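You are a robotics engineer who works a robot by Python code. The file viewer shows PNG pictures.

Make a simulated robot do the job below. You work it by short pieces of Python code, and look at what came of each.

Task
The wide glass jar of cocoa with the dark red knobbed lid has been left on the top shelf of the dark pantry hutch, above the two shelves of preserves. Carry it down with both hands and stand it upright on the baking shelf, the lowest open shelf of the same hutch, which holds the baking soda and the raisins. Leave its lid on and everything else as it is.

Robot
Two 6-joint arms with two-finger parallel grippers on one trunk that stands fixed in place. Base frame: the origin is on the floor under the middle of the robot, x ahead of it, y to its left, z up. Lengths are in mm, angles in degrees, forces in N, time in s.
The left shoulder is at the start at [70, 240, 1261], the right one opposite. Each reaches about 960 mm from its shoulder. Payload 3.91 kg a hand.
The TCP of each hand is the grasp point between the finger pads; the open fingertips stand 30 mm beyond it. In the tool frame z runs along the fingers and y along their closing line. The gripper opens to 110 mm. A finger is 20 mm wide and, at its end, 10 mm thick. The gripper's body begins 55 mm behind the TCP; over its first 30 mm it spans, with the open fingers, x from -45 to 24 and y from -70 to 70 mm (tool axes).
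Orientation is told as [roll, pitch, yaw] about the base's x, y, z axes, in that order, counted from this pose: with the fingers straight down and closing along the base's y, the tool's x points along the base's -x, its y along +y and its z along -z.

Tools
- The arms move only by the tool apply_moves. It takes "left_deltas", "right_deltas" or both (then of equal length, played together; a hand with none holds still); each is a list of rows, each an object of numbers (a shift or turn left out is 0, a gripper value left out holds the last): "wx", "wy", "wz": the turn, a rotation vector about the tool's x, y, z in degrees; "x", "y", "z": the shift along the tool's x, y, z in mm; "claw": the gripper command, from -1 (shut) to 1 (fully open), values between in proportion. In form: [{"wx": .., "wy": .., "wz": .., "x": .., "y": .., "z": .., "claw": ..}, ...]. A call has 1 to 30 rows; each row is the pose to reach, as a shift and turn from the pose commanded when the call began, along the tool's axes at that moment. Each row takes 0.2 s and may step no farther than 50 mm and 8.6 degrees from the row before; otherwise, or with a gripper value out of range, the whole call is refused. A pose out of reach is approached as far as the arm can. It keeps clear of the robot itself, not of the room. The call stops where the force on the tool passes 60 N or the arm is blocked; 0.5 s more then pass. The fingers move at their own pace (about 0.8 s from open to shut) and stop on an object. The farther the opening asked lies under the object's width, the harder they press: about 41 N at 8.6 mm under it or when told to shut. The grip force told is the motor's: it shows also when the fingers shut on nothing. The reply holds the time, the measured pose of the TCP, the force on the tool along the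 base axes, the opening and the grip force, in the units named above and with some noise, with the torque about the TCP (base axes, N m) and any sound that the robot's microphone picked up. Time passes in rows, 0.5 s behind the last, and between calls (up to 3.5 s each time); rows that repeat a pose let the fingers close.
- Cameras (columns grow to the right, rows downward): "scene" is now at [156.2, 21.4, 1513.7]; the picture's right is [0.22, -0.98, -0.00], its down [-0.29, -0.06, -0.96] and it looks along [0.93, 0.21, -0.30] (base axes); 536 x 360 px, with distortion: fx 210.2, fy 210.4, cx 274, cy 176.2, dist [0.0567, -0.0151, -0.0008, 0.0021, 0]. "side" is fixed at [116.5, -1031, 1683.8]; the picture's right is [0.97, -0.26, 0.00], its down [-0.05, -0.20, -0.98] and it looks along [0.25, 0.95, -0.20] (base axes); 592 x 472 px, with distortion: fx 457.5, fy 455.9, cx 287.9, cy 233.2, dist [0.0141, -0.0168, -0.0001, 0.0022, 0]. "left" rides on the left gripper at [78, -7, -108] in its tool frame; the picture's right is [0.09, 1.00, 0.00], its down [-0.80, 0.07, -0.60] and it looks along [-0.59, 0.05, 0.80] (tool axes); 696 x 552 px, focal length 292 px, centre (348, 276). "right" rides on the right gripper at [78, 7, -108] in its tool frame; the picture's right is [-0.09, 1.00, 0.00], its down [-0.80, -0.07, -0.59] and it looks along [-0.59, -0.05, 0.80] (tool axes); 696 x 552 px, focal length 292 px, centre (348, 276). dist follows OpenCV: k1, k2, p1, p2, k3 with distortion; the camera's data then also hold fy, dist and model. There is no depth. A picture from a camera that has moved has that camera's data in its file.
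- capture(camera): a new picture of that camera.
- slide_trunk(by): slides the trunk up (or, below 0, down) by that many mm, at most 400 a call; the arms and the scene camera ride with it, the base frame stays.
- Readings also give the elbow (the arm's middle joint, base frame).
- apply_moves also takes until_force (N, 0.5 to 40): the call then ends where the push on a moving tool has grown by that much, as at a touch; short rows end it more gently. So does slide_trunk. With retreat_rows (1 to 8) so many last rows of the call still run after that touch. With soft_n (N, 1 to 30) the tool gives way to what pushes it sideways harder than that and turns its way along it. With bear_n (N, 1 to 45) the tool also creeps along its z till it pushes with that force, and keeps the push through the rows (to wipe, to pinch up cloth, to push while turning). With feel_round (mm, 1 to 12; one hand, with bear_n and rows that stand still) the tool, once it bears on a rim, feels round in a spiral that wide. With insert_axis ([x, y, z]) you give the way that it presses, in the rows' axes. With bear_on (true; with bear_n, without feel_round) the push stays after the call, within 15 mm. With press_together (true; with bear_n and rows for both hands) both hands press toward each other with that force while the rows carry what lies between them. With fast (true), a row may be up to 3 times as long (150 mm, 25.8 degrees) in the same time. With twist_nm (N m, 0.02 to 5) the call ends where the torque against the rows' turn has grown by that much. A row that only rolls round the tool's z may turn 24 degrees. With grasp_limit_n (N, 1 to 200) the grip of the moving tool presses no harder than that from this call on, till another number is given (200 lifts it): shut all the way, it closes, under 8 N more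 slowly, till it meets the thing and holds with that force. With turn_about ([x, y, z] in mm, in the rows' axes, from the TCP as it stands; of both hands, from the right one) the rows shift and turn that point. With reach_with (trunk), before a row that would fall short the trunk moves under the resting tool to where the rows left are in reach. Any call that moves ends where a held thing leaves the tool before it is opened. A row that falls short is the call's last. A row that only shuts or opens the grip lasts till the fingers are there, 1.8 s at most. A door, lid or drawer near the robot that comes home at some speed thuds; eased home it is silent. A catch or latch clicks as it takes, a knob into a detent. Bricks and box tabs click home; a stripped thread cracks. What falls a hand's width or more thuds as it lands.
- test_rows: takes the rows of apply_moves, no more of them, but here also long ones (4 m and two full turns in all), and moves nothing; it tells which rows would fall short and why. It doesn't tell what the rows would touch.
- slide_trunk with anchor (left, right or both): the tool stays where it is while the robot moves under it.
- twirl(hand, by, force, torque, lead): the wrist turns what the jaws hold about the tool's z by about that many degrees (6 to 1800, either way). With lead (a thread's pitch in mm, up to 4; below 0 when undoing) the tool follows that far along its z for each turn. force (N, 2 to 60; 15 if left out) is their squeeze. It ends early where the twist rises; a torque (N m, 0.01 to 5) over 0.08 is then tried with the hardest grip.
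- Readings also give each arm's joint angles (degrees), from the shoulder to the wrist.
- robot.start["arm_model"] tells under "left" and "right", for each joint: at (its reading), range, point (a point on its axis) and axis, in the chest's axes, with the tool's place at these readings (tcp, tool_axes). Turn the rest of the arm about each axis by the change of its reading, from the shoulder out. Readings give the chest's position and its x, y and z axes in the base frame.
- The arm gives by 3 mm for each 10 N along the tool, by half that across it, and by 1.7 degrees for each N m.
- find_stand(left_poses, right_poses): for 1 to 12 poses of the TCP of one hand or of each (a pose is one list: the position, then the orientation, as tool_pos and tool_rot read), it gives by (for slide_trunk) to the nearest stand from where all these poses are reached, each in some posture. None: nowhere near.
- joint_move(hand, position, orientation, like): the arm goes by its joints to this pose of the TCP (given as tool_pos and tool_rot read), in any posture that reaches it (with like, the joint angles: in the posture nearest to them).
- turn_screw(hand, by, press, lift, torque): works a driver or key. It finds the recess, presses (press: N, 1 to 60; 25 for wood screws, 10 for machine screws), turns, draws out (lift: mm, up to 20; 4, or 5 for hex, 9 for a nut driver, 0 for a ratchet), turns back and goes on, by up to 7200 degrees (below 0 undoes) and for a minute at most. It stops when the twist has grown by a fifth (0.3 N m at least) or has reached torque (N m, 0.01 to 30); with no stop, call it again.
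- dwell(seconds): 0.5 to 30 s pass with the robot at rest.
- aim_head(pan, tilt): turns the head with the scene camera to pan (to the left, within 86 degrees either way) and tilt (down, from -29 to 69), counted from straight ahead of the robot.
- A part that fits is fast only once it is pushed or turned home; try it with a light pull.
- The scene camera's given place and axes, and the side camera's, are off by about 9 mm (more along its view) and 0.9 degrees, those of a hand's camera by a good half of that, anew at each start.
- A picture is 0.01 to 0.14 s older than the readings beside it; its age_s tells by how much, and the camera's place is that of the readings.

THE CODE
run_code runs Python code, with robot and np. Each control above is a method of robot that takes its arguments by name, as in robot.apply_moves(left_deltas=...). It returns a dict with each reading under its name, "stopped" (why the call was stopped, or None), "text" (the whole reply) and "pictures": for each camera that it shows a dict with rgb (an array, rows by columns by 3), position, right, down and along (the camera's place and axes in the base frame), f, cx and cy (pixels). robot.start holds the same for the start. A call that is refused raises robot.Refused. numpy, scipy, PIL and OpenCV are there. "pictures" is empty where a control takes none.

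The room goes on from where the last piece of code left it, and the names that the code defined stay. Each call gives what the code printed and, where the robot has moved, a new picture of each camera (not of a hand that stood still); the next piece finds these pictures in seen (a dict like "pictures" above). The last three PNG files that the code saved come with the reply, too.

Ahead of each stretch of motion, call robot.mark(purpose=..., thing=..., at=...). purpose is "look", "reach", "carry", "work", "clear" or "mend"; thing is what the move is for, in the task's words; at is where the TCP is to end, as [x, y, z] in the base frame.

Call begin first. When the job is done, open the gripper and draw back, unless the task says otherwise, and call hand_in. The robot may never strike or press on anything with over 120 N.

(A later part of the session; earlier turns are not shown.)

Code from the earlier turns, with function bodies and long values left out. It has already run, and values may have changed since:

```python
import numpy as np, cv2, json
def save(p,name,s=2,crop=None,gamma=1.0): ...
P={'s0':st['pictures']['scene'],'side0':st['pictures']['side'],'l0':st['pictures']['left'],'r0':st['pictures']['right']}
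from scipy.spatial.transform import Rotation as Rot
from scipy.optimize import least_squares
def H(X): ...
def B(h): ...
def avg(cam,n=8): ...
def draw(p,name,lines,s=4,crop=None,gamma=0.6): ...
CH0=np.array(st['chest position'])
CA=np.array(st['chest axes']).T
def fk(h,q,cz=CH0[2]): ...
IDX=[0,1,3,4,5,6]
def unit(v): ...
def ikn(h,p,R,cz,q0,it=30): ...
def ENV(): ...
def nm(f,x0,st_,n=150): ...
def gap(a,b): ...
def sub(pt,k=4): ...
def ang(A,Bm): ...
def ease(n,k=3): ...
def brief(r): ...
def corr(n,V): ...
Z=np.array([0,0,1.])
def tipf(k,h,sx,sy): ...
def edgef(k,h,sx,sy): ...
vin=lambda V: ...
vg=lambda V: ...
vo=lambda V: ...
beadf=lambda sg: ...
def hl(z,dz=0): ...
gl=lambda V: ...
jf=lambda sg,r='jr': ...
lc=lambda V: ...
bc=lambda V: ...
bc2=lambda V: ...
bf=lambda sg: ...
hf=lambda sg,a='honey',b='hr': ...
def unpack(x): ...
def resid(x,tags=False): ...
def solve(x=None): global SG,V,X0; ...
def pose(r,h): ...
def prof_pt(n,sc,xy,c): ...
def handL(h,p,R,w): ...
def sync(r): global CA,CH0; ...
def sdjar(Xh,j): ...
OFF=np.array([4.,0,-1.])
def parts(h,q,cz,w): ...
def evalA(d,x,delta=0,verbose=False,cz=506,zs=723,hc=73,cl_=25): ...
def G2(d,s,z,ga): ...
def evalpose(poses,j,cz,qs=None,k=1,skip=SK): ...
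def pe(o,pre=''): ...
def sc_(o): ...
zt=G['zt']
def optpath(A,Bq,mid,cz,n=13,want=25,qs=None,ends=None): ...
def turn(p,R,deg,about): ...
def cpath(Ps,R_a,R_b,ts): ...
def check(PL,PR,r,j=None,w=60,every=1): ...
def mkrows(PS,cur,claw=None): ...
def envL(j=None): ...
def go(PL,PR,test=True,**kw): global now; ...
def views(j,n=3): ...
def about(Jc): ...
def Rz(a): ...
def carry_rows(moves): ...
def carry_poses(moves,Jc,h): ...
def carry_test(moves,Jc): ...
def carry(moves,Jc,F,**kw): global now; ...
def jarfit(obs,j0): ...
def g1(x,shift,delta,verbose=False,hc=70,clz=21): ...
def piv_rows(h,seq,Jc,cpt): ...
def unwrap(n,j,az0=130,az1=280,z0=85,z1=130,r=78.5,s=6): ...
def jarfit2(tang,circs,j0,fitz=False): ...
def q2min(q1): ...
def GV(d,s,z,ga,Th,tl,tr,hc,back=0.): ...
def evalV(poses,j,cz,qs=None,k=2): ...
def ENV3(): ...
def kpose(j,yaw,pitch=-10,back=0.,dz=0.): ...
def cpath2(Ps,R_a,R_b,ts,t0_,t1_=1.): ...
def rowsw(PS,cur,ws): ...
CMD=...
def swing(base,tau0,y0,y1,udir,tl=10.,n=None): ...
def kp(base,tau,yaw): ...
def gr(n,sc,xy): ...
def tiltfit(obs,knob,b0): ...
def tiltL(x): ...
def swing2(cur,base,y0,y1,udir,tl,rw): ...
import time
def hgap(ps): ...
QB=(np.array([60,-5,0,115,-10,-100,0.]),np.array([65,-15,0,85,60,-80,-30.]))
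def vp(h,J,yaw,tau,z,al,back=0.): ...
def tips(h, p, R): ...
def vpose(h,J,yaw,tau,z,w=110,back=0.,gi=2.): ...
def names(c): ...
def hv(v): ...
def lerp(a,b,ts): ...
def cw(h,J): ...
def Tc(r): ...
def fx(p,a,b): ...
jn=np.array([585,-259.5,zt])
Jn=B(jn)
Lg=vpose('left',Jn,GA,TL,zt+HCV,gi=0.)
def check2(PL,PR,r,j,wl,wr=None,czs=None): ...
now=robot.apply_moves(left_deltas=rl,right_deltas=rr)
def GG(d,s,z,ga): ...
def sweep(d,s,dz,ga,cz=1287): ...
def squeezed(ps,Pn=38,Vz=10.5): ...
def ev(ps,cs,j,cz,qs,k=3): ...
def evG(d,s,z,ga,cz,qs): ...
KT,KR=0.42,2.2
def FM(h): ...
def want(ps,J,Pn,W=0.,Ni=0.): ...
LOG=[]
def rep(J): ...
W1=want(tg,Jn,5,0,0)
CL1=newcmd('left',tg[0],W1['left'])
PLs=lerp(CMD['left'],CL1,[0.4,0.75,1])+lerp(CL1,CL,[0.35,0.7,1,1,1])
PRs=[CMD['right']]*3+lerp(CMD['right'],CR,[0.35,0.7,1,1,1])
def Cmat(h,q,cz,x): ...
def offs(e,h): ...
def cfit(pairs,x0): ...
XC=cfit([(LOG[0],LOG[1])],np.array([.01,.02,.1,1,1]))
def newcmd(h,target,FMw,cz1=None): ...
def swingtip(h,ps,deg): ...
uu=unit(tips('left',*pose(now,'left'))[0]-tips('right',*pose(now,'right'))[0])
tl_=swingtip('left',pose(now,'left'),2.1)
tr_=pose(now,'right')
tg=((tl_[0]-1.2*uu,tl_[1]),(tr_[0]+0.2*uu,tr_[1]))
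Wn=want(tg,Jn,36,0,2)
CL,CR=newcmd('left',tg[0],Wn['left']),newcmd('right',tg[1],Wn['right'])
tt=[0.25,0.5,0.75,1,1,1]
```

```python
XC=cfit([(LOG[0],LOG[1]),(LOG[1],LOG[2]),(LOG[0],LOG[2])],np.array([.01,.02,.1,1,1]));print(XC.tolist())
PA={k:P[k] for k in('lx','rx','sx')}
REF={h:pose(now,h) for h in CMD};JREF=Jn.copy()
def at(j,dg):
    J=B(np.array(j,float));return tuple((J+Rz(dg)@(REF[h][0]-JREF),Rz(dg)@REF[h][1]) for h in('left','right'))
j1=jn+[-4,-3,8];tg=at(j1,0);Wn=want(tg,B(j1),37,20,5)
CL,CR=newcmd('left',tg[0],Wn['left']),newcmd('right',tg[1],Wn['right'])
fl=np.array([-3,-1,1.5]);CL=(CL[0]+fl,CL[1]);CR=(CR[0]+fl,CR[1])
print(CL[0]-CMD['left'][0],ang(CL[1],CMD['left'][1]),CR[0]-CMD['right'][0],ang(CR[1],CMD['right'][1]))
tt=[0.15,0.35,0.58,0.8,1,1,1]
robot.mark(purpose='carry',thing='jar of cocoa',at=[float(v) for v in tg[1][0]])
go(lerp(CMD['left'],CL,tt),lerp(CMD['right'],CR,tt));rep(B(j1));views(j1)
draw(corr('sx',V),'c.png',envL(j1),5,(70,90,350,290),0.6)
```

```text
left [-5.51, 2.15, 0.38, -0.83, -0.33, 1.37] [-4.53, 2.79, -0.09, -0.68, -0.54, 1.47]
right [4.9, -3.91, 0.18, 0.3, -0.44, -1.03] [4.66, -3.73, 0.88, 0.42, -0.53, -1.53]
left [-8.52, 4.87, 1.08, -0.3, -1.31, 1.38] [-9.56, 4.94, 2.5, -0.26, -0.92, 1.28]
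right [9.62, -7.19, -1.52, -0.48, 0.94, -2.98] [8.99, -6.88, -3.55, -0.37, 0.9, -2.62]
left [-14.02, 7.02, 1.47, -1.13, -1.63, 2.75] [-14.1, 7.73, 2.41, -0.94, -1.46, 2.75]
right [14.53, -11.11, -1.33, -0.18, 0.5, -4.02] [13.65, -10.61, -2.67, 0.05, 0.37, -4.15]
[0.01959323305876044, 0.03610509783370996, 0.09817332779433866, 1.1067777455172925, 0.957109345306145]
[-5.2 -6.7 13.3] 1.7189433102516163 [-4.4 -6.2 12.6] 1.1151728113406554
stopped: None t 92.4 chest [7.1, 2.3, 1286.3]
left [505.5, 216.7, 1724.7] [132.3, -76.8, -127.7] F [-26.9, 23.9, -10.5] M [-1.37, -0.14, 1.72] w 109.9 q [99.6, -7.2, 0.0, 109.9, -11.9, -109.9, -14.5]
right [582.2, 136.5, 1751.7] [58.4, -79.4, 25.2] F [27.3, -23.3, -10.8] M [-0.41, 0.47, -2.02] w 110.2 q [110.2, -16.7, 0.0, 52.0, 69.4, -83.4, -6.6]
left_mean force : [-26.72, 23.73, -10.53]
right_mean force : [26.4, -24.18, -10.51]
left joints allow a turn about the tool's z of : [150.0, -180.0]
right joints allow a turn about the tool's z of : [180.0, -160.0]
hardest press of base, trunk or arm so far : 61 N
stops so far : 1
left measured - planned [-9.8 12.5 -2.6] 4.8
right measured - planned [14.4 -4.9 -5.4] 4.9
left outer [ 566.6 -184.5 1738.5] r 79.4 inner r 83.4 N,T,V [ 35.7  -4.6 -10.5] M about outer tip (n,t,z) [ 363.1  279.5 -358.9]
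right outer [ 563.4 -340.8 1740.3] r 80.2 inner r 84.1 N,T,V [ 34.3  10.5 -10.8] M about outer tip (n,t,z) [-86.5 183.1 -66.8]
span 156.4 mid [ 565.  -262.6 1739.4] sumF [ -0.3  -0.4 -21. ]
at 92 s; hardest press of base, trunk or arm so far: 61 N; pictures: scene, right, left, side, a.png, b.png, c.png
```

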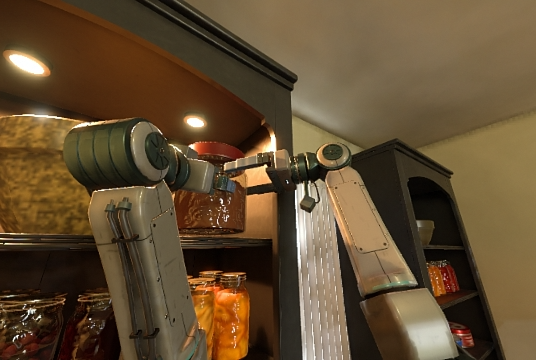

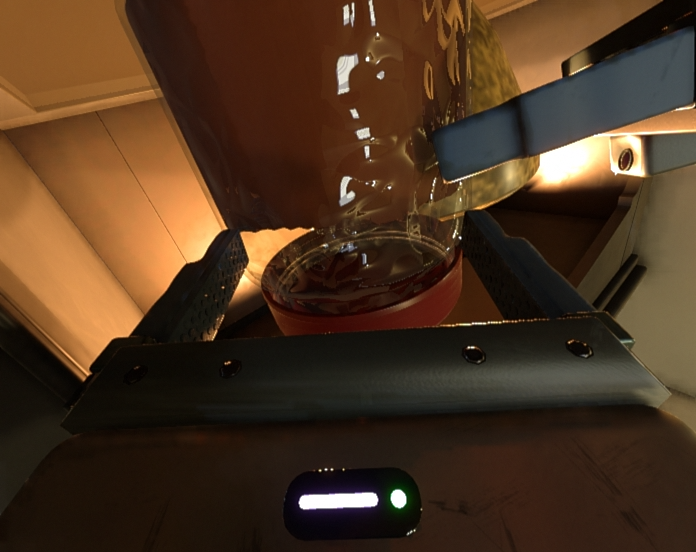

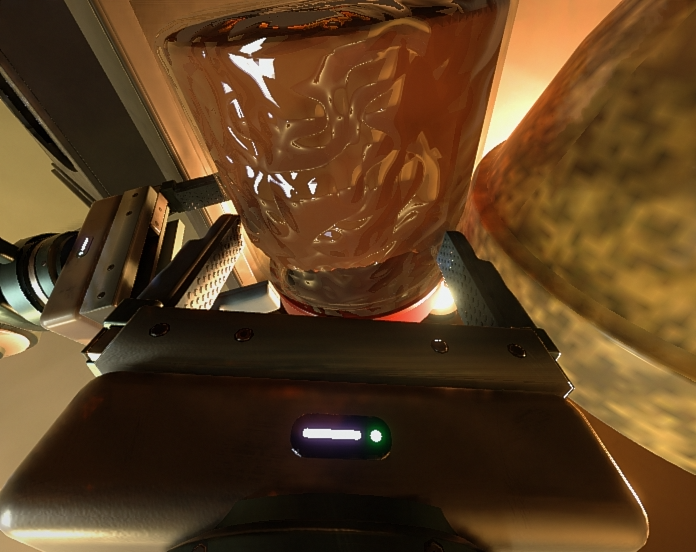

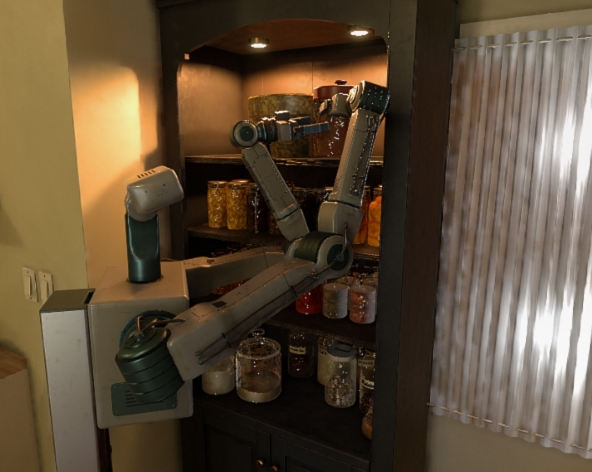

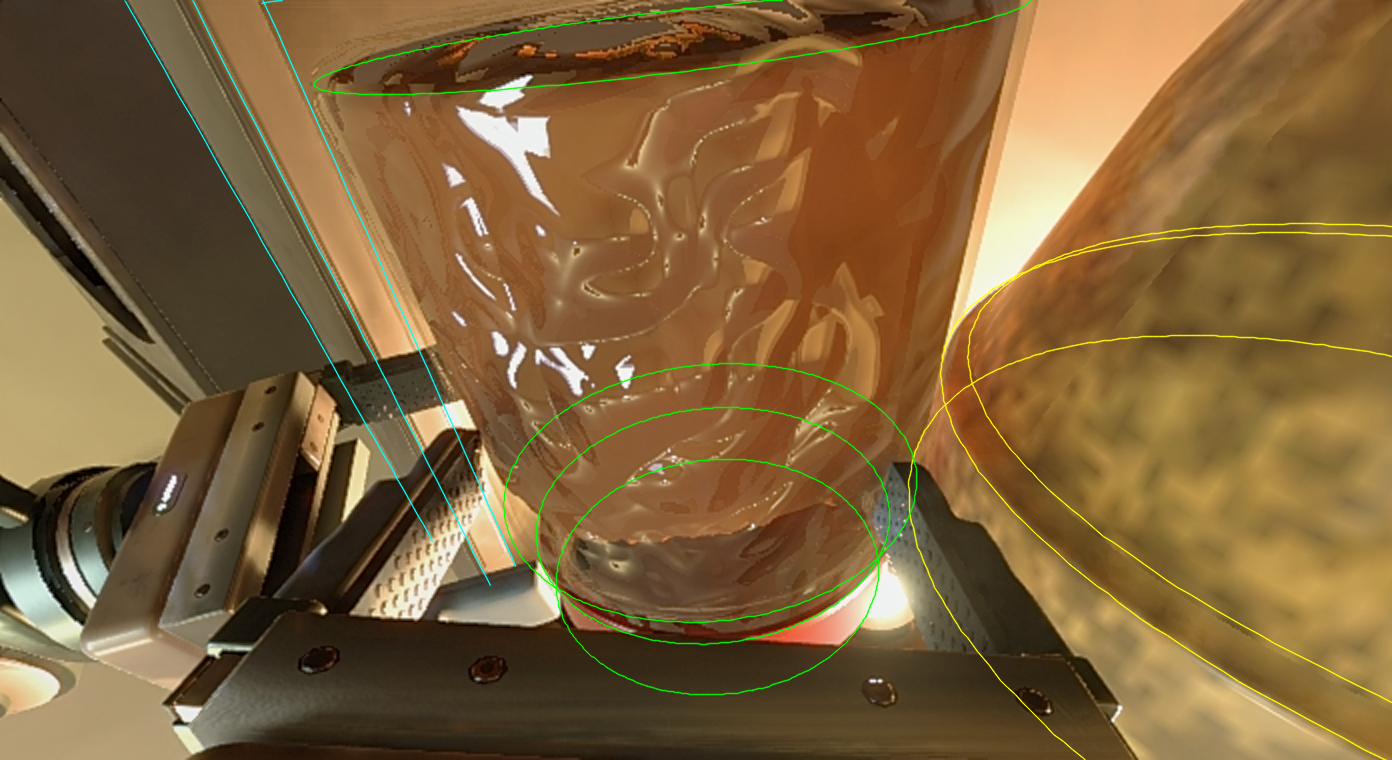

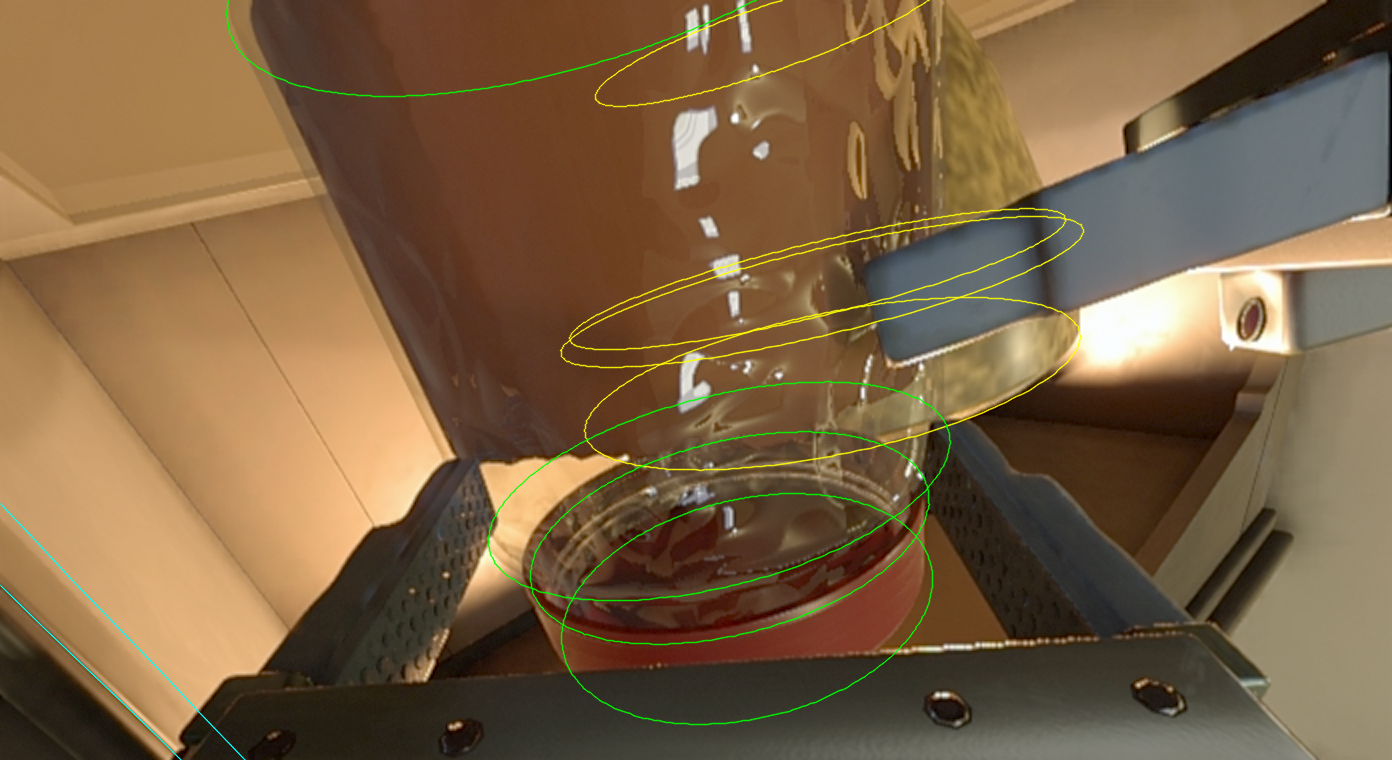

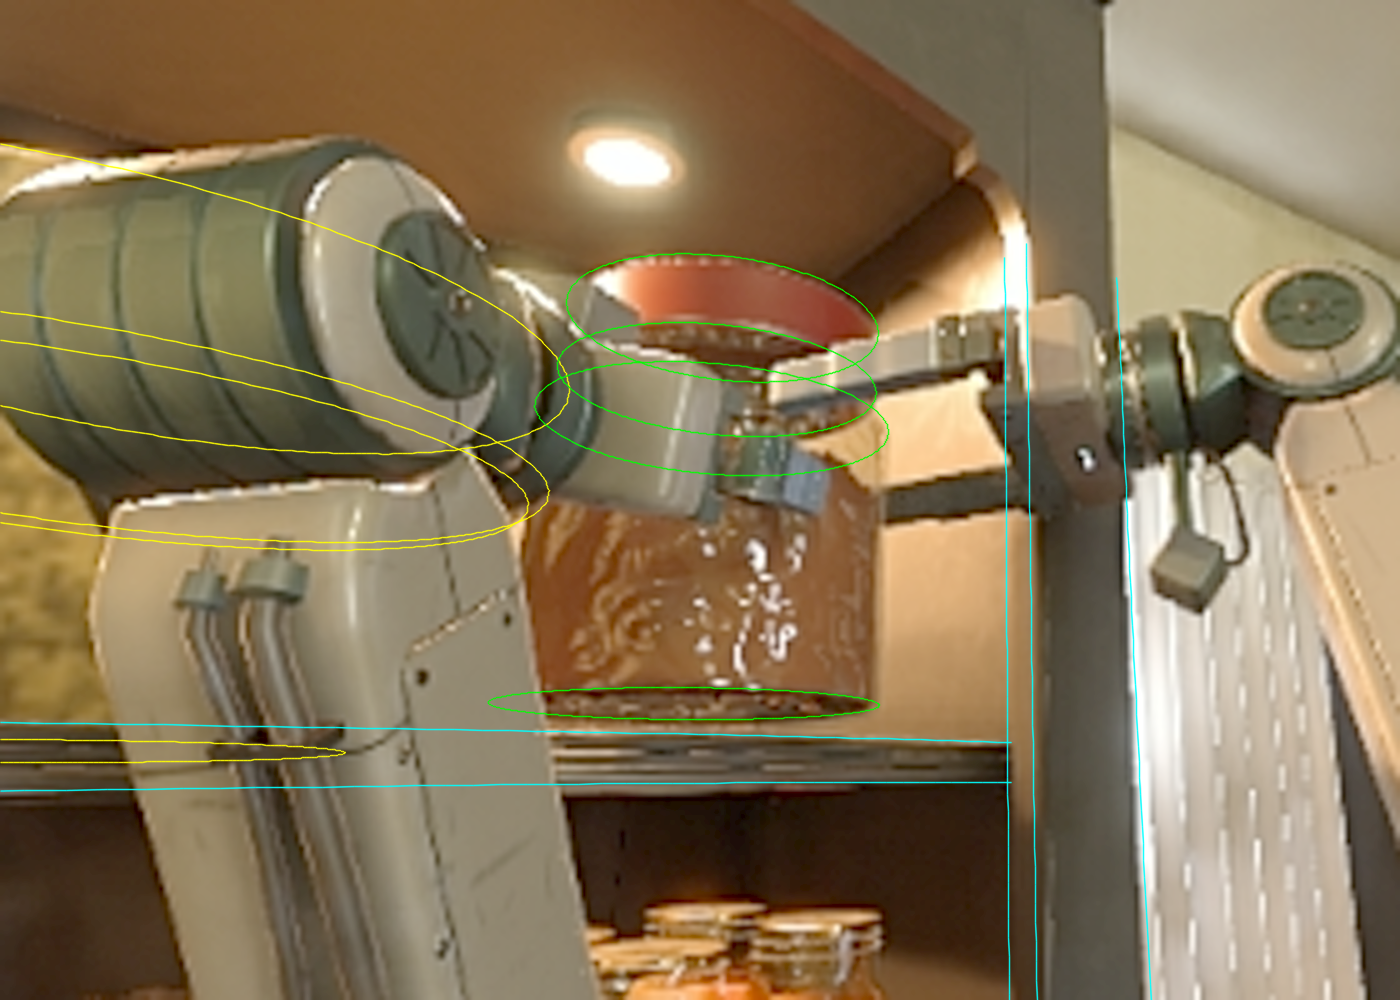

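```python
PB={k:P[k] for k in('lx','rx','sx')};prev=now
now=robot.slide_trunk(by=8);brief(now)
dz=now['chest position'][2]-prev['chest position'][2];print('dz',dz)
for h in CMD: CMD[h]=(CMD[h][0]+8*Z,CMD[h][1]);print(h,pose(now,h)[0]-CMD[h][0])
j2=j1+[0,0,8];rep(B(j2));views(j2)
def shift(a,b,box):
    A=cv2.cvtColor(np.asarray(a['rgb'],np.uint8),cv2.COLOR_RGB2GRAY).astype(np.float32)[box[1]:box[3],box[0]:box[2]];Bq=cv2.cvtColor(np.asarray(b['rgb'],np.uint8),cv2.COLOR_RGB2GRAY).astype(np.float32)[box[1]:box[3],box[0]:box[2]]
    Wm=np.eye(2,3,dtype=np.float32)
    try: cc,Wm=cv2.findTransformECC(np.sqrt(A),np.sqrt(Bq),Wm,cv2.MOTION_TRANSLATION)
    except Exception as e: return None
    return round(cc,2),np.round(Wm[:,2].astype(float),2).tolist()
for k,bx in(('rx',(245,220,300,240)),('rx',(255,255,300,320)),('rx',(430,240,470,320)),('lx',(280,250,420,285)),('lx',(170,20,300,60))): print(k,bx,shift(PA[k],PB[k],bx),shift(PB[k],P[k],bx))
```

```text
stopped: None t 93.2 chest [7.6, 2.5, 1293.4]
left [504.3, 217.0, 1731.7] [132.5, -76.8, -127.6] F [-27.1, 25.1, -10.5] M [-1.37, -0.13, 1.69] w 109.9 q [99.6, -7.2, 0.0, 109.9, -11.9, -110.0, -14.6]
right [581.6, 137.4, 1760.3] [58.0, -79.4, 25.4] F [27.4, -24.6, -11.5] M [-0.41, 0.5, -2.07] w 110.2 q [110.1, -16.7, 0.0, 52.0, 69.3, -83.4, -6.6]
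hardest press of base, trunk or arm so far : 61 N
stops so far : 1
dz 7.100000000000136
left [-11.   12.8  -3.6]
right [13.8 -4.  -4.8]
left outer [ 565.8 -183.1 1745.5] r 80.8 inner r 83.7 N,T,V [ 36.5  -5.7 -10.5] M about outer tip (n,t,z) [ 358.7  254.5 -425.6]
right outer [ 563.5 -339.9 1748.9] r 79.4 inner r 83.7 N,T,V [ 35.5   9.9 -11.5] M about outer tip (n,t,z) [-63.2 202.1 -44.5]
span 156.9 mid [ 564.7 -261.5 1747.2] sumF [  0.3   0.5 -22. ]
rx (245, 220, 300, 240) (0.99, [-4.98, -2.32]) (1.0, [-0.29, 0.05])
rx (255, 255, 300, 320) (0.96, [-4.4, -3.3]) (0.97, [-0.22, -0.27])
rx (430, 240, 470, 320) (0.92, [-5.21, -2.34]) (0.95, [0.24, 0.37])
lx (280, 250, 420, 285) (0.93, [0.46, -0.15]) (0.99, [0.03, -0.02])
lx (170, 20, 300, 60) (0.91, [-1.03, 1.08]) (0.97, [-0.27, 0.23])
at 93 s; hardest press of base, trunk or arm so far: 61 N; pictures: scene, right, left, side, a.png, b.png
```

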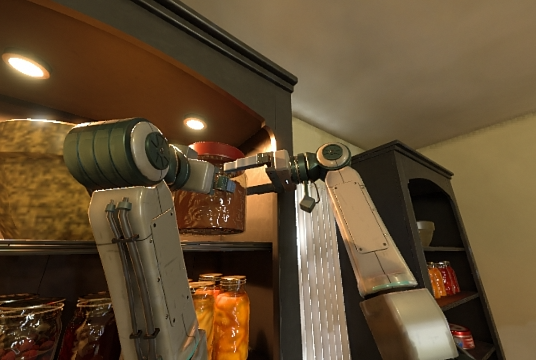

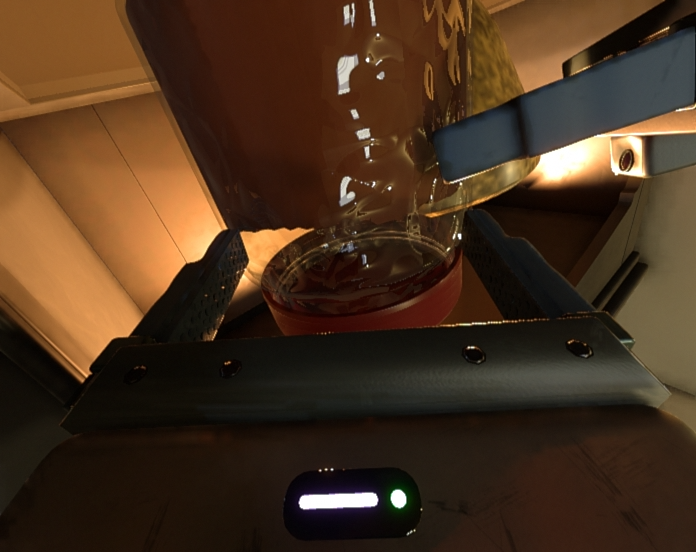

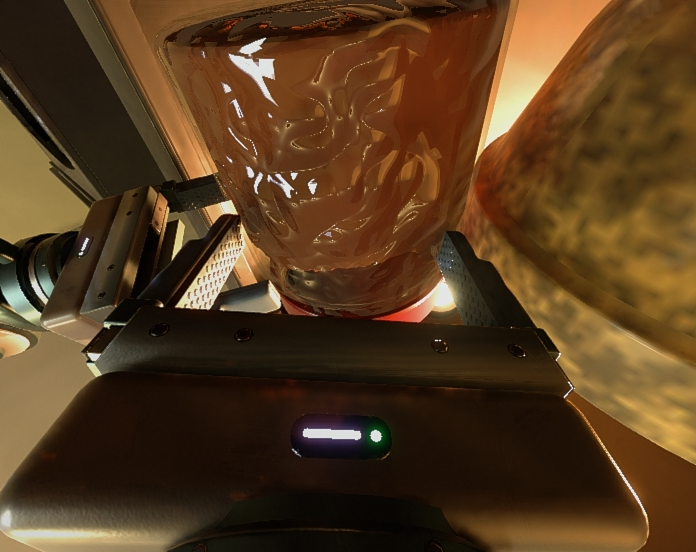

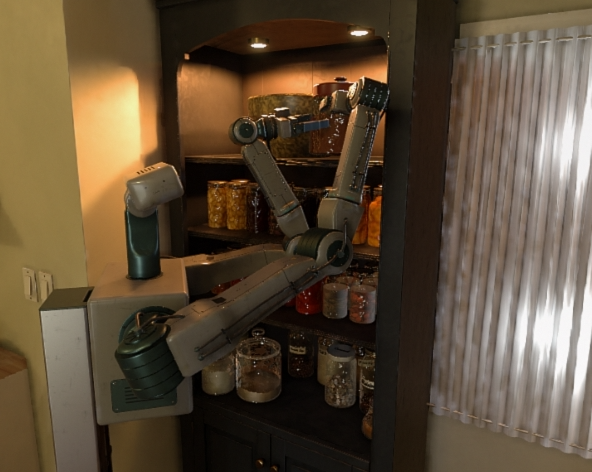

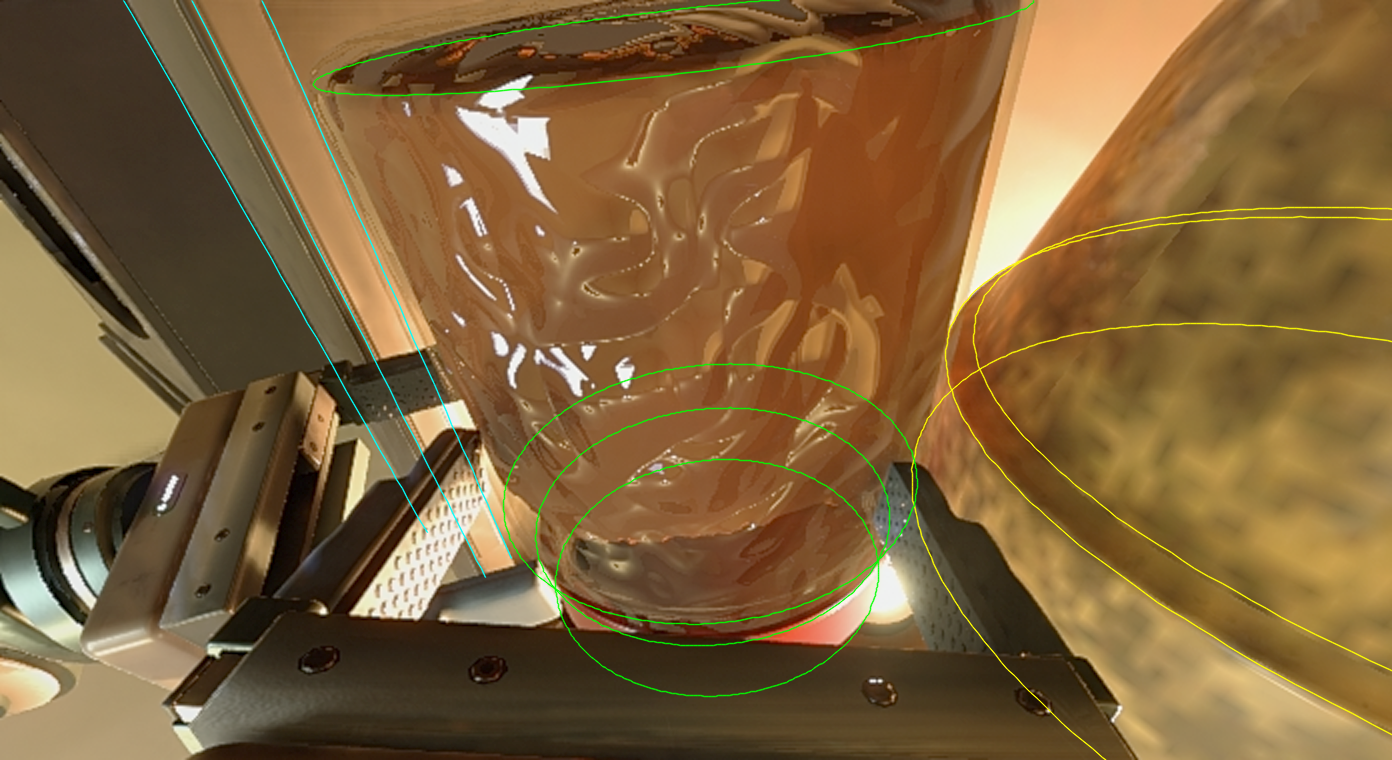

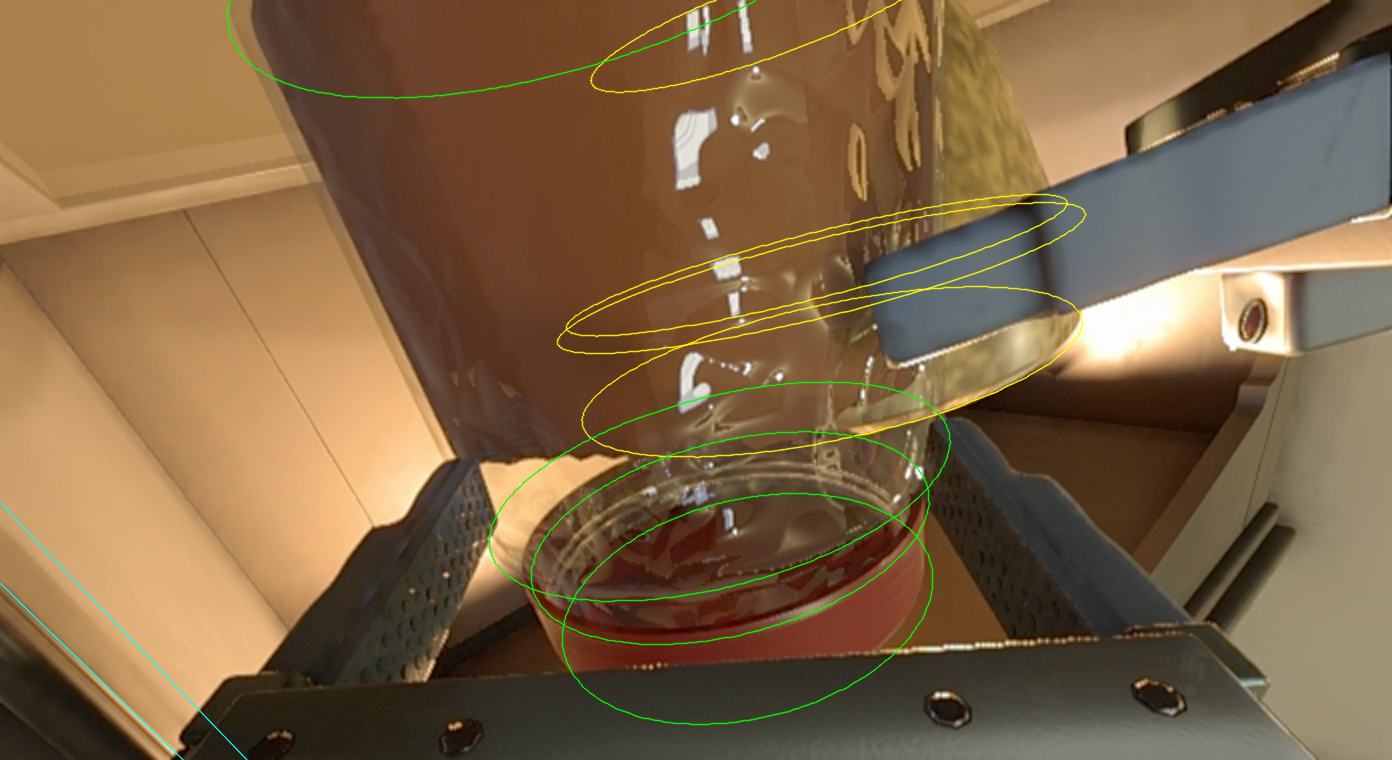

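```python
CH0_old,CA_old=CH0.copy(),CA.copy();print(CH0,OFF)
for h in CMD:
    o=fk(h,np.array(now[h+'_joint angles']),now['chest position'][2]);print(h,np.array(now[h+'_tool_pos'])-o[0],o[2][3],o[2][5])
cz=now['chest position'][2];QT=(np.array(now['left_joint angles']),np.array(now['right_joint angles']))
REF={h:((pose(now,h)[0]+pose(prev,h)[0]+7.6*Z)/2,pose(now,h)[1]) for h in CMD};j2=np.array([582,-262,zt+15.5]);JREF=B(j2);CREF=dict(CMD)
def atc(j,dg):
    J=B(np.array(j,float));return tuple((J+Rz(dg)@(CREF[h][0]-JREF),Rz(dg)@CREF[h][1]) for h in('left','right'))
def evJ(x,cz,qs,k=3): return ev(at(x[:3],x[3]),atc(x[:3],x[3]),np.array(x[:3],float),cz,qs,k)
for x in([582,-262,zt+15.5,0],[540,-275,zt+25,-5],[490,-300,zt+30,-11],[440,-330,zt+30,-16],[430,-360,zt+20,-18],[430,-400,zt+0,-24],[430,-330,zt+60,-14]):
    o=evJ(x,cz,QT);pe(o,f'{x} {o["ms"]}');k=fk('left',o['a'],cz)[2];print('    wrist',k[5]-[0,0,cz],'elbow',k[3]-[0,0,cz],'arm gap',gap(sub({n:v for n,v in parts('left',o['a'],cz,110).items() if n in('fore','elbow','upper')},2),sub(parts('right',o['b'],cz,110),2)))
print(P['sx']['position']-[0,0,cz])
P['side1']=avg('side',3);save(P['side1'],'a.png',2,None,0.7)
```

```text
[   3.7    1.2 1286.4] [ 4.  0. -1.]
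left [ 6.9 -1.3 -2.2] [ 468.8  191.5 1380.7] [ 310.2  205.1 1704.1]
right [ 7.8 -0.3 -1.4] [ 433.2 -119.2 1447.5] [ 553.9  -50.4 1780.1]
[582, -262, np.float64(1640.7241714257516), 0] [5.5 6.3 6.4 6.3] [  99.3   -7.5    0.   109.6  -12.3 -109.5  -14.7] [110.2 -16.6   0.   51.3  69.4 -83.2  -7. ] 0.0 [(24, 'elbow', 'sh3'), (17, 'body', 'stileR'), (9, 'jar', 'bowl')] jm 5.5
    wrist [313.7 203.3 410.2] elbow [469.  189.4  85.2] arm gap (172.6, 'fore', 'fing')
[540, -275, np.float64(1650.2241714257516), -5] [2.6 3.6 8.4 8.2] [ 101.9  -10.3    0.   109.8  -10.2 -112.4  -13.2] [108.5 -14.6   0.   62.3  65.2 -87.2   2.1] 0.0 [(46, 'elbow', 'sh3'), (45, 'fing', 'stileR'), (45, 'jar', 'bowl')] jm 2.6
    wrist [292.2 188.7 419.7] elbow [461.8 169.8 102.2] arm gap (170.6, 'fore', 'fing')
[490, -300, np.float64(1655.2241714257516), -11] [ 1.2  2.3 11.8 11.5] [ 103.4  -14.8    0.   109.7   -8.7 -113.8  -11.3] [107.6 -11.2   0.   72.3  62.2 -92.3  10.2] 0.0 [(77, 'elbow', 'sh3'), (72, 'fing', 'stileR'), (38, 'jar', 'stileR')] jm 1.2
    wrist [276.1 164.8 424.7] elbow [452.  138.1 111.2] arm gap (169.9, 'fore', 'fing')
[440, -330, np.float64(1655.2241714257516), -16] [ 1.5  2.5 16.4 16.1] [ 103.7  -21.     0.   109.3  -10.1 -113.5  -10.4] [107.3  -6.6   0.   79.6  62.2 -97.   16. ] 0.0 [(90, '', ''), (90, '', ''), (40, 'jar', 'stileR')] jm 1.5
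    wrist [265.7 132.3 424.7] elbow [438.1  95.9 110.2] arm gap (170.6, 'fore', 'fing')
[430, -360, np.float64(1645.2241714257516), -18] [-1.5 -0.9 17.2 18.8] [ 100.9  -24.5    0.   108.7  -11.5 -110.1  -11. ] [105.8  -3.9   0.   81.3  62.8 -97.8  15.8] 0.0 [(90, '', ''), (90, '', ''), (30, 'jar', 'stileR')] jm -1.5
    wrist [282.  113.7 414.7] elbow [433.6  73.   90.2] arm gap (173.4, 'fore', 'fing')
[430, -400, np.float64(1625.2241714257516), -24] [-1.4 -1.  15.8 17.8] [  95.8  -24.4    0.   108.6   -4.9 -105.2   -9.5] [102.8  -2.3   0.   84.9  58.5 -99.2  15.9] 0.0 [(90, '', ''), (90, '', ''), (18, 'jar', 'stileR')] jm -1.4
    wrist [318.4 113.6 394.7] elbow [440.3  73.3  57.9] arm gap (176.9, 'fore', 'fing')
[430, -330, np.float64(1685.2241714257516), -14] [ 1.1  1.6 18.  17.8] [ 108.2  -21.9    0.   103.9  -12.9 -112.6   -9.9] [111.7  -5.    0.   73.2  65.7 -95.8  14.2] 0.0 [(90, '', ''), (90, '', ''), (44, 'jar', 'corner')] jm 1.1
    wrist [257.  115.6 454.7] elbow [426.3  89.9 137.5] arm gap (171.8, 'fore', 'fing')
[146.1  14.5 318.9]
at 93 s; hardest press of base, trunk or arm so far: 61 N; pictures: a.png
```

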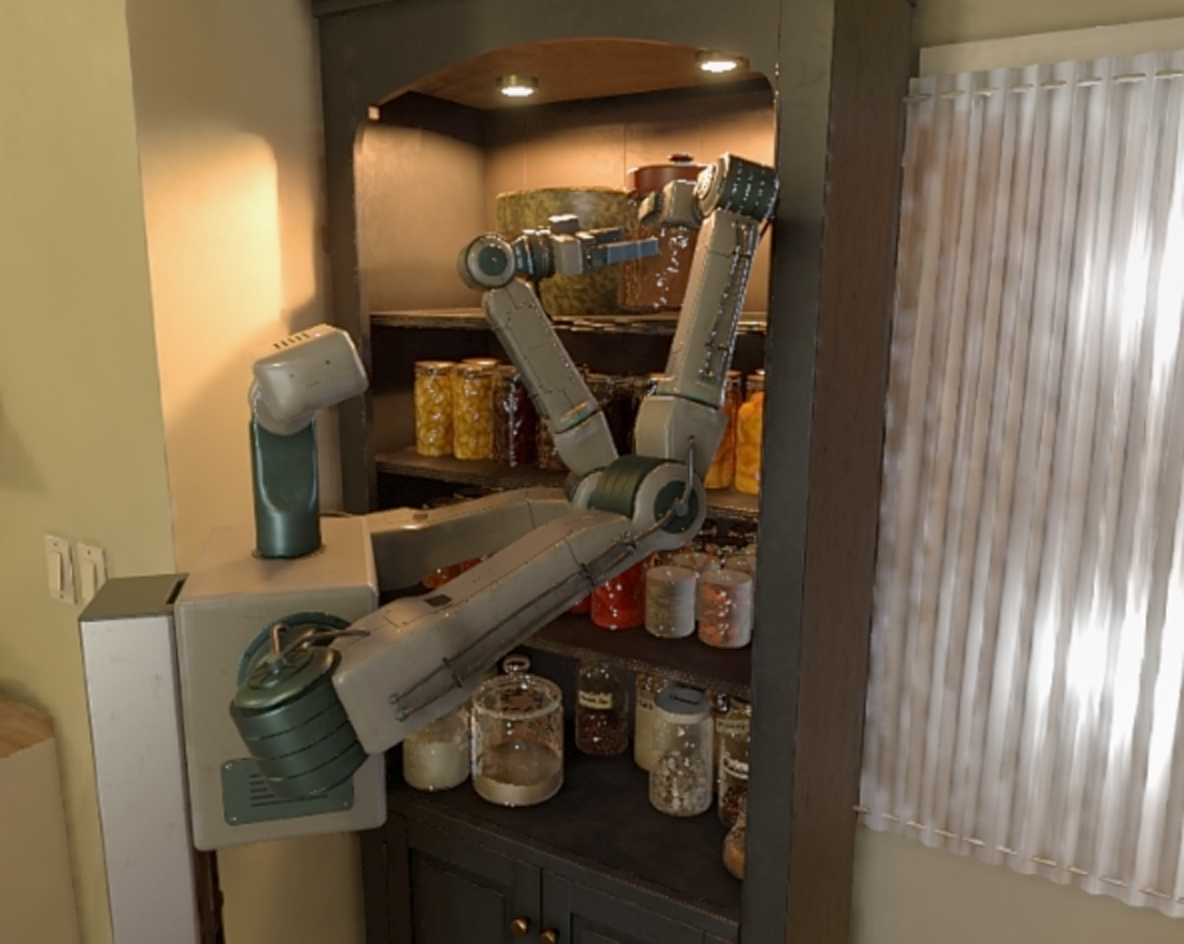

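```python
t0=time.time()
def sweepc(o,cz):
    out=[]
    for h,q in(('left',o['a']),('right',o['b'])):
        X=H(np.concatenate(list(sub(parts(h,q,cz,110),3).values())))
        out.append(min((549-X[:,0]).min(),np.hypot(np.maximum(528-X[:,0],0),np.maximum(np.maximum(X[:,1]+413.5,-492-X[:,1]),0)).min()))
    return np.array(out)
for nm_,c_,z0,qs,lst in(('top',cz,zt,QT,((550,18),(520,20),(480,20),(440,20),(440,-40))),('bot',507,723,QB,((440,150),(440,90),(440,30),(480,100),(480,40),(520,60),(520,25),(550,25),(570,10),(590,10)))):
    x=np.array([-280,-8.])
    for d_,z_ in lst:
        def f(x):
            o=evJ([d_,x[0],z0+z_,x[1]],c_,qs);cl=min(c[0] for c in o['c'])
            if d_==440 and nm_=='top': cl=min(cl,sweepc(o,c_).min())
            return -min(o['m'],cl/8)+o['e']
        x=nm(f,x,[12,3],45);o=evJ([d_,x[0],z0+z_,x[1]],c_,qs);pe(o,f'{nm_,d_,z_} {x} {o["ms"]} {sweepc(o,c_)}')
print(time.time()-t0)
```

```text
('top', 550, 18) [-284.5   -6.3] [4.2 5.3 8.2 8. ] [-0.1 19. ] [ 100.1   -9.     0.   109.8   -7.4 -110.8  -12. ] [107.7 -14.8   0.   62.2  63.7 -86.7   1.4] 0.0 [(34, 'elbow', 'sh3'), (34, 'fing', 'stileR'), (46, 'jar', 'bowl')] jm 4.2
('top', 520, 20) [-292.8   -2.1] [ 4.9  5.3 11.2 11. ] [36.3 40.2] [ 100.8  -18.1    0.   109.5  -21.5 -110.1  -17.3] [107.5 -11.8   0.   62.6  70.5 -88.8   0.6] 0.0 [(90, '', ''), (40, 'fing', 'stileR'), (39, 'jar', 'stileR')] jm 4.9
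('top', 480, 20) [-317.8  -10. ] [ 3.2  3.9 13.9 13.7] [64.3 74.4] [ 101.4  -19.8    0.   110.   -15.1 -111.8  -13.9] [106.   -9.1   0.   73.4  65.2 -92.9   9.3] 0.0 [(90, '', ''), (75, 'fing', 'stileR'), (26, 'jar', 'stileR')] jm 3.2
('top', 440, 20) [-349.2  -22.1] [ 3.4  5.  15.8 15.9] [ 86.2 130.6] [ 101.1  -18.2    0.   109.9   -0.5 -111.6   -6.7] [106.1  -6.9   0.   83.5  56.1 -99.2  17.9] 0.0 [(90, '', ''), (90, '', ''), (28, 'jar', 'stileR')] jm 3.4
('top', 440, -40) [-343.6  -33. ] [3.9 5.7 6.7 8.7] [ 31.2 144.4] [  92.7   -9.8    0.   119.3   20.2 -111.1    1.1] [  99.   -14.2    0.    99.3   39.2 -108.3   22.1] 0.0 [(32, 'elbow', 'sh3'), (90, '', ''), (31, 'jar', 'stileR')] jm 3.9
('bot', 440, 150) [-346.5  -19.6] [ 3.6  4.1 16.9 16.6] [ 89.8 127.2] [ 103.3  -19.2    0.   107.5   -4.1 -111.4   -7.7] [108.   -6.1   0.   79.5  59.1 -97.7  16.4] 0.0 [(78, 'elbow', 'cab'), (90, '', ''), (29, 'jar', 'stileR')] jm 3.6
('bot', 440, 90) [-352.9  -30.9] [ 4.2  6.   9.3 11.4] [ 50.1 141.8] [  94.2  -12.7    0.   116.6   14.7 -110.8   -1.5] [ 100.4  -11.4    0.    95.6   43.8 -105.7   21.5] 0.0 [(26, 'elbow', 'cab'), (90, '', ''), (26, 'jar', 'stileR')] jm 4.2
('bot', 440, 30) [-350.1  -32.5] [3.4 5.1 5.4 7.9] [ 51.1 143.7] [  85.9  -13.2    0.   125.4   16.4 -111.6   -2.3] [  92.3  -14.9    0.   106.    39.  -109.6   20.9] 0.0 [(27, 'elbow', 'cab'), (90, '', ''), (27, 'jar', 'stileR')] jm 3.4
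('bot', 480, 100) [-324.8  -13. ] [ 2.8  3.5 13.  12.7] [59.8 78. ] [  96.2  -20.1    0.   115.6  -12.3 -112.2  -14.3] [100.6 -10.    0.   81.8  61.3 -95.   11.9] 0.0 [(77, 'elbow', 'cab'), (78, 'fing', 'stileR'), (19, 'jar', 'stileR')] jm 2.8
('bot', 480, 40) [-327.9  -16.5] [ 2.1  2.8 10.5 10.2] [54.5 83. ] [  87.6  -20.8    0.   124.5   -8.8 -112.9  -15.6] [ 92.  -12.5   0.   93.8  55.4 -98.4  14. ] 0.0 [(78, 'elbow', 'cab'), (83, 'fing', 'stileR'), (16, 'jar', 'stileR')] jm 2.1
('bot', 520, 60) [-301.2   -6.7] [3.8 4.1 8.8 8.6] [29.3 39.2] [  90.2  -19.2    0.   121.3  -17.7 -111.2  -19.1] [ 95.4 -14.2   0.   80.4  62.9 -92.3   5.7] 0.0 [(68, 'elbow', 'cab'), (39, 'fing', 'stileR'), (30, 'jar', 'honey')] jm 3.8
('bot', 520, 25) [-303.2   -8.7] [3.6 4.  7.3 7.1] [26.3 40.7] [  85.2  -19.4    0.   126.3  -15.4 -111.4  -19.6] [ 90.1 -15.7   0.   87.3  59.3 -94.1   6.7] 0.0 [(69, 'elbow', 'cab'), (41, 'fing', 'stileR'), (29, 'jar', 'stileR')] jm 3.6
('bot', 550, 25) [-264.3    0.7] [4.1 4.  4.4 4.2] [10.5  8.4] [  85.7  -18.9    0.   127.   -24.8 -110.6  -24.6] [ 91.4 -18.6   0.   78.1  65.5 -90.7  -0.6] 0.0 [(65, 'elbow', 'cab'), (37, 'fing', 'stileR'), (32, 'jar', 'honey')] jm 4.0
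('bot', 570, 10) [-260.6    2. ] [5.9 5.6 3.  2.8] [ -7.6 -13.5] [  82.8  -16.3    0.   128.   -23.  -109.1  -23.6] [ 90.1 -20.    0.   75.8  65.3 -89.6  -4. ] 0.0 [(48, 'elbow', 'cab'), (22, 'body', 'stileR'), (22, 'jar', 'honey')] jm 2.8
('bot', 590, 10) [-243.7    7.7] [6.7 7.8 2.1 1.9] [-19.2 -42.2] [  82.3  -16.3    0.   127.2  -28.4 -106.5  -25.7] [ 92.2 -20.9   0.   67.3  70.2 -87.8 -10.2] 0.0 [(48, 'elbow', 'cab'), (15, 'body', 'stileR'), (27, 'jar', 'honey')] jm 1.9
7.405223608016968
at 93 s; hardest press of base, trunk or arm so far: 61 N; pictures: none, as the robot has not moved
```

```python
print('jar tilt est',np.degrees(Rot.from_matrix(pose(now,'left')[1]@pose(LOG[2]['now'],'left')[1].T).as_rotvec()),np.degrees(Rot.from_matrix(pose(now,'right')[1]@pose(LOG[2]['now'],'right')[1].T).as_rotvec()))
def setref(j,avgw=None):
    global REF,JREF,CREF,WREF,DREF
    REF={h:pose(now,h) for h in CMD};JREF=B(np.array(j,float));CREF=dict(CMD);WREF={h:np.r_[FM(h)] for h in CMD}
    DREF={h:Cmat(h,now[h+'_joint angles'],now['chest position'][2],XC)@WREF[h] for h in CMD}
def grip(x,cz,qs,dW=None):
    # x: d,s,z,yaw change, pitch-up about the pinch axis ; returns true poses, commanded poses
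    J=B(np.array(x[:3],float));u=unit(np.r_[(tips('left',*REF['left'])[0]-tips('right',*REF['right'])[0])[:2],0])
    Q=Rz(x[3])@Rot.from_rotvec(-u*np.radians(x[4] if len(x)>4 else 0)).as_matrix();c=106*Z;ps=[];cs=[]
    for h,q0 in zip(('left','right'),qs):
        p,R=J+c+Q@(REF[h][0]-JREF-c),Q@REF[h][1];pc,Rm=J+c+Q@(CREF[h][0]-JREF-c),Q@CREF[h][1];q,_=ikn(h,p,R,cz,q0)
        Q6=np.kron(np.eye(2),Rz(x[3]));w=WREF[h]+(dW[h] if dW else 0);dx=Cmat(h,q,cz,XC)@(Q6@w)-np.kron(np.eye(2),Q)@DREF[h]
        ps.append((p,R));cs.append((pc-dx[:3],Rot.from_rotvec(-np.radians(dx[3:])).as_matrix()@Rm))
    return ps,cs
def dwrench(dP,dW=0.,dNi=0.):
    w=want((REF['left'],REF['right']),JREF,dP,dW,dNi);return {h:np.r_[w[h]] for h in w}
def plan(xs,dws=None,every=1,pr=True):
    cz=now['chest position'][2];qs=(np.array(now['left_joint angles']),np.array(now['right_joint angles']));PL=[];PR=[]
    for i,x in enumerate(xs):
        ps,cs=grip(x,cz,qs,dws[i] if dws else None);o=ev(ps,cs,np.array(x[:3],float),cz,qs);qs=(o['a'],o['b']);PL.append(cs[0]);PR.append(cs[1])
        if pr and(i%every==0 or i==len(xs)-1): pe(o,f'{i} {np.array(x)} {o["ms"]} {np.linalg.norm(cs[0][0]-cs[1][0]):.1f}')
    print(robot.test_rows(left_deltas=mkrows(PL,CMD['left']),right_deltas=mkrows(PR,CMD['right']))['text'])
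    return PL,PR
setref(j2)
xa=np.r_[j2,0,0];xb=np.array([436,-340,zt+24,-20,1.5])
tt=ease(13,3);xs=[xa+(xb-xa)*t for t in tt]
PLo,PRo=plan(xs,[dwrench(2.5*min(1,4*t)) for t in tt])
```

```text
jar tilt est [-0.9  0.2  0.1] [-0.1  0.4 -0.3]
0 [ 578.4 -263.9 1640.9   -0.5    0. ] [5.2 6.1 6.6 6.5] 87.0 [  99.4   -7.8    0.   109.8  -12.1 -109.8  -14.6] [109.9 -16.4   0.   52.5  68.9 -83.6  -6.1] 0.0 [(25, 'elbow', 'sh3'), (20, 'body', 'stileR'), (13, 'jar', 'bowl')] jm 5.2
1 [ 571.  -267.9 1641.4   -1.5    0.1] [4.9 5.8 7.  6.8] 86.8 [  99.6   -8.4    0.   110.   -11.7 -110.1  -14.4] [109.2 -16.    0.   55.   67.9 -84.3  -4.4] 0.0 [(29, 'elbow', 'sh3'), (25, 'fing', 'stileR'), (20, 'jar', 'bowl')] jm 4.9
2 [ 560.1 -273.7 1642.    -3.     0.2] [4.4 5.4 7.5 7.4] 86.5 [  99.8   -9.3    0.   110.3  -11.1 -110.6  -14.1] [108.3 -15.5   0.   58.4  66.6 -85.3  -2. ] 0.0 [(35, 'elbow', 'sh3'), (30, 'fing', 'stileR'), (32, 'jar', 'bowl')] jm 4.4
3 [ 545.5 -281.5 1642.8   -5.     0.4] [3.9 5.  8.4 8.2] 86.1 [ 100.1  -10.5    0.   110.5  -10.3 -111.1  -13.6] [107.4 -14.6   0.   62.5  65.1 -86.8   1. ] 0.0 [(43, 'elbow', 'sh3'), (37, 'fing', 'stileR'), (47, 'jar', 'bowl')] jm 3.9
4 [ 530.9 -289.3 1643.7   -7.     0.5] [3.5 4.6 9.2 9.1] 86.5 [ 100.4  -11.7    0.   110.8   -9.5 -111.5  -13.1] [106.7 -13.8   0.   66.3  63.7 -88.2   3.7] 0.0 [(51, 'elbow', 'sh3'), (43, 'fing', 'stileR'), (42, 'jar', 'stileR')] jm 3.5
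5 [ 516.3 -297.1 1644.5   -9.     0.7] [ 3.1  4.3 10.2 10.1] 86.9 [ 100.7  -12.9    0.   110.9   -8.7 -111.9  -12.5] [106.2 -12.8   0.   69.7  62.5 -89.7   6.2] 0.0 [(59, 'elbow', 'sh3'), (48, 'fing', 'stileR'), (36, 'jar', 'stileR')] jm 3.1
6 [ 501.7 -304.9 1645.4  -11.     0.8] [ 2.9  4.2 11.1 11.1] 87.2 [ 100.9  -14.2    0.   111.    -7.9 -112.1  -12. ] [105.9 -11.9   0.   72.8  61.4 -91.2   8.5] 0.0 [(67, 'elbow', 'sh3'), (59, 'fing', 'stileR'), (30, 'jar', 'stileR')] jm 2.9
7 [ 487.1 -312.7 1646.2  -13.     1. ] [ 2.7  4.1 12.2 12.2] 87.6 [ 101.1  -15.4    0.   111.1   -7.1 -112.3  -11.4] [105.7 -10.8   0.   75.6  60.5 -92.7  10.7] 0.0 [(75, 'elbow', 'sh3'), (73, 'fing', 'stileR'), (27, 'jar', 'stileR')] jm 2.7
8 [ 472.5 -320.5 1647.1  -15.     1.1] [ 2.7  4.1 13.3 13.3] 87.9 [ 101.3  -16.6    0.   111.1   -6.2 -112.3  -10.8] [105.6  -9.7   0.   78.2  59.7 -94.2  12.7] 0.0 [(84, 'elbow', 'sh3'), (89, 'fing', 'stileR'), (27, 'jar', 'stileR')] jm 2.7
9 [ 457.9 -328.3 1647.9  -17.     1.3] [ 2.7  4.2 14.4 14.5] 88.3 [ 101.4  -17.9    0.   111.1   -5.4 -112.3  -10.2] [105.6  -8.6   0.   80.6  58.9 -95.7  14.6] 0.0 [(90, '', ''), (90, '', ''), (29, 'jar', 'stileR')] jm 2.7
10 [ 446.9 -334.1 1648.6  -18.5    1.4] [ 2.8  4.4 15.3 15.4] 88.5 [ 101.5  -18.8    0.   111.    -4.8 -112.2   -9.7] [105.7  -7.7   0.   82.3  58.5 -96.8  16. ] 0.0 [(90, '', ''), (90, '', ''), (32, 'jar', 'stileR')] jm 2.8
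11 [ 439.6 -338.1 1649.   -19.5    1.5] [ 2.9  4.1 15.9 16. ] 88.6 [ 101.6  -19.4    0.   111.    -4.4 -112.1   -9.4] [105.8  -7.1   0.   83.4  58.2 -97.6  16.9] 0.0 [(90, '', ''), (90, '', ''), (35, 'jar', 'stileR')] jm 2.9
12 [ 436.  -340.  1649.2  -20.     1.5] [ 3.   3.8 16.2 16.3] 88.7 [ 101.6  -19.7    0.   110.9   -4.2 -112.    -9.2] [105.9  -6.8   0.   83.9  58.  -97.9  17.3] 0.0 [(90, '', ''), (90, '', ''), (36, 'jar', 'stileR')] jm 3.0
every row is in reach
at 93 s; hardest press of base, trunk or arm so far: 61 N; pictures: scene, side
```

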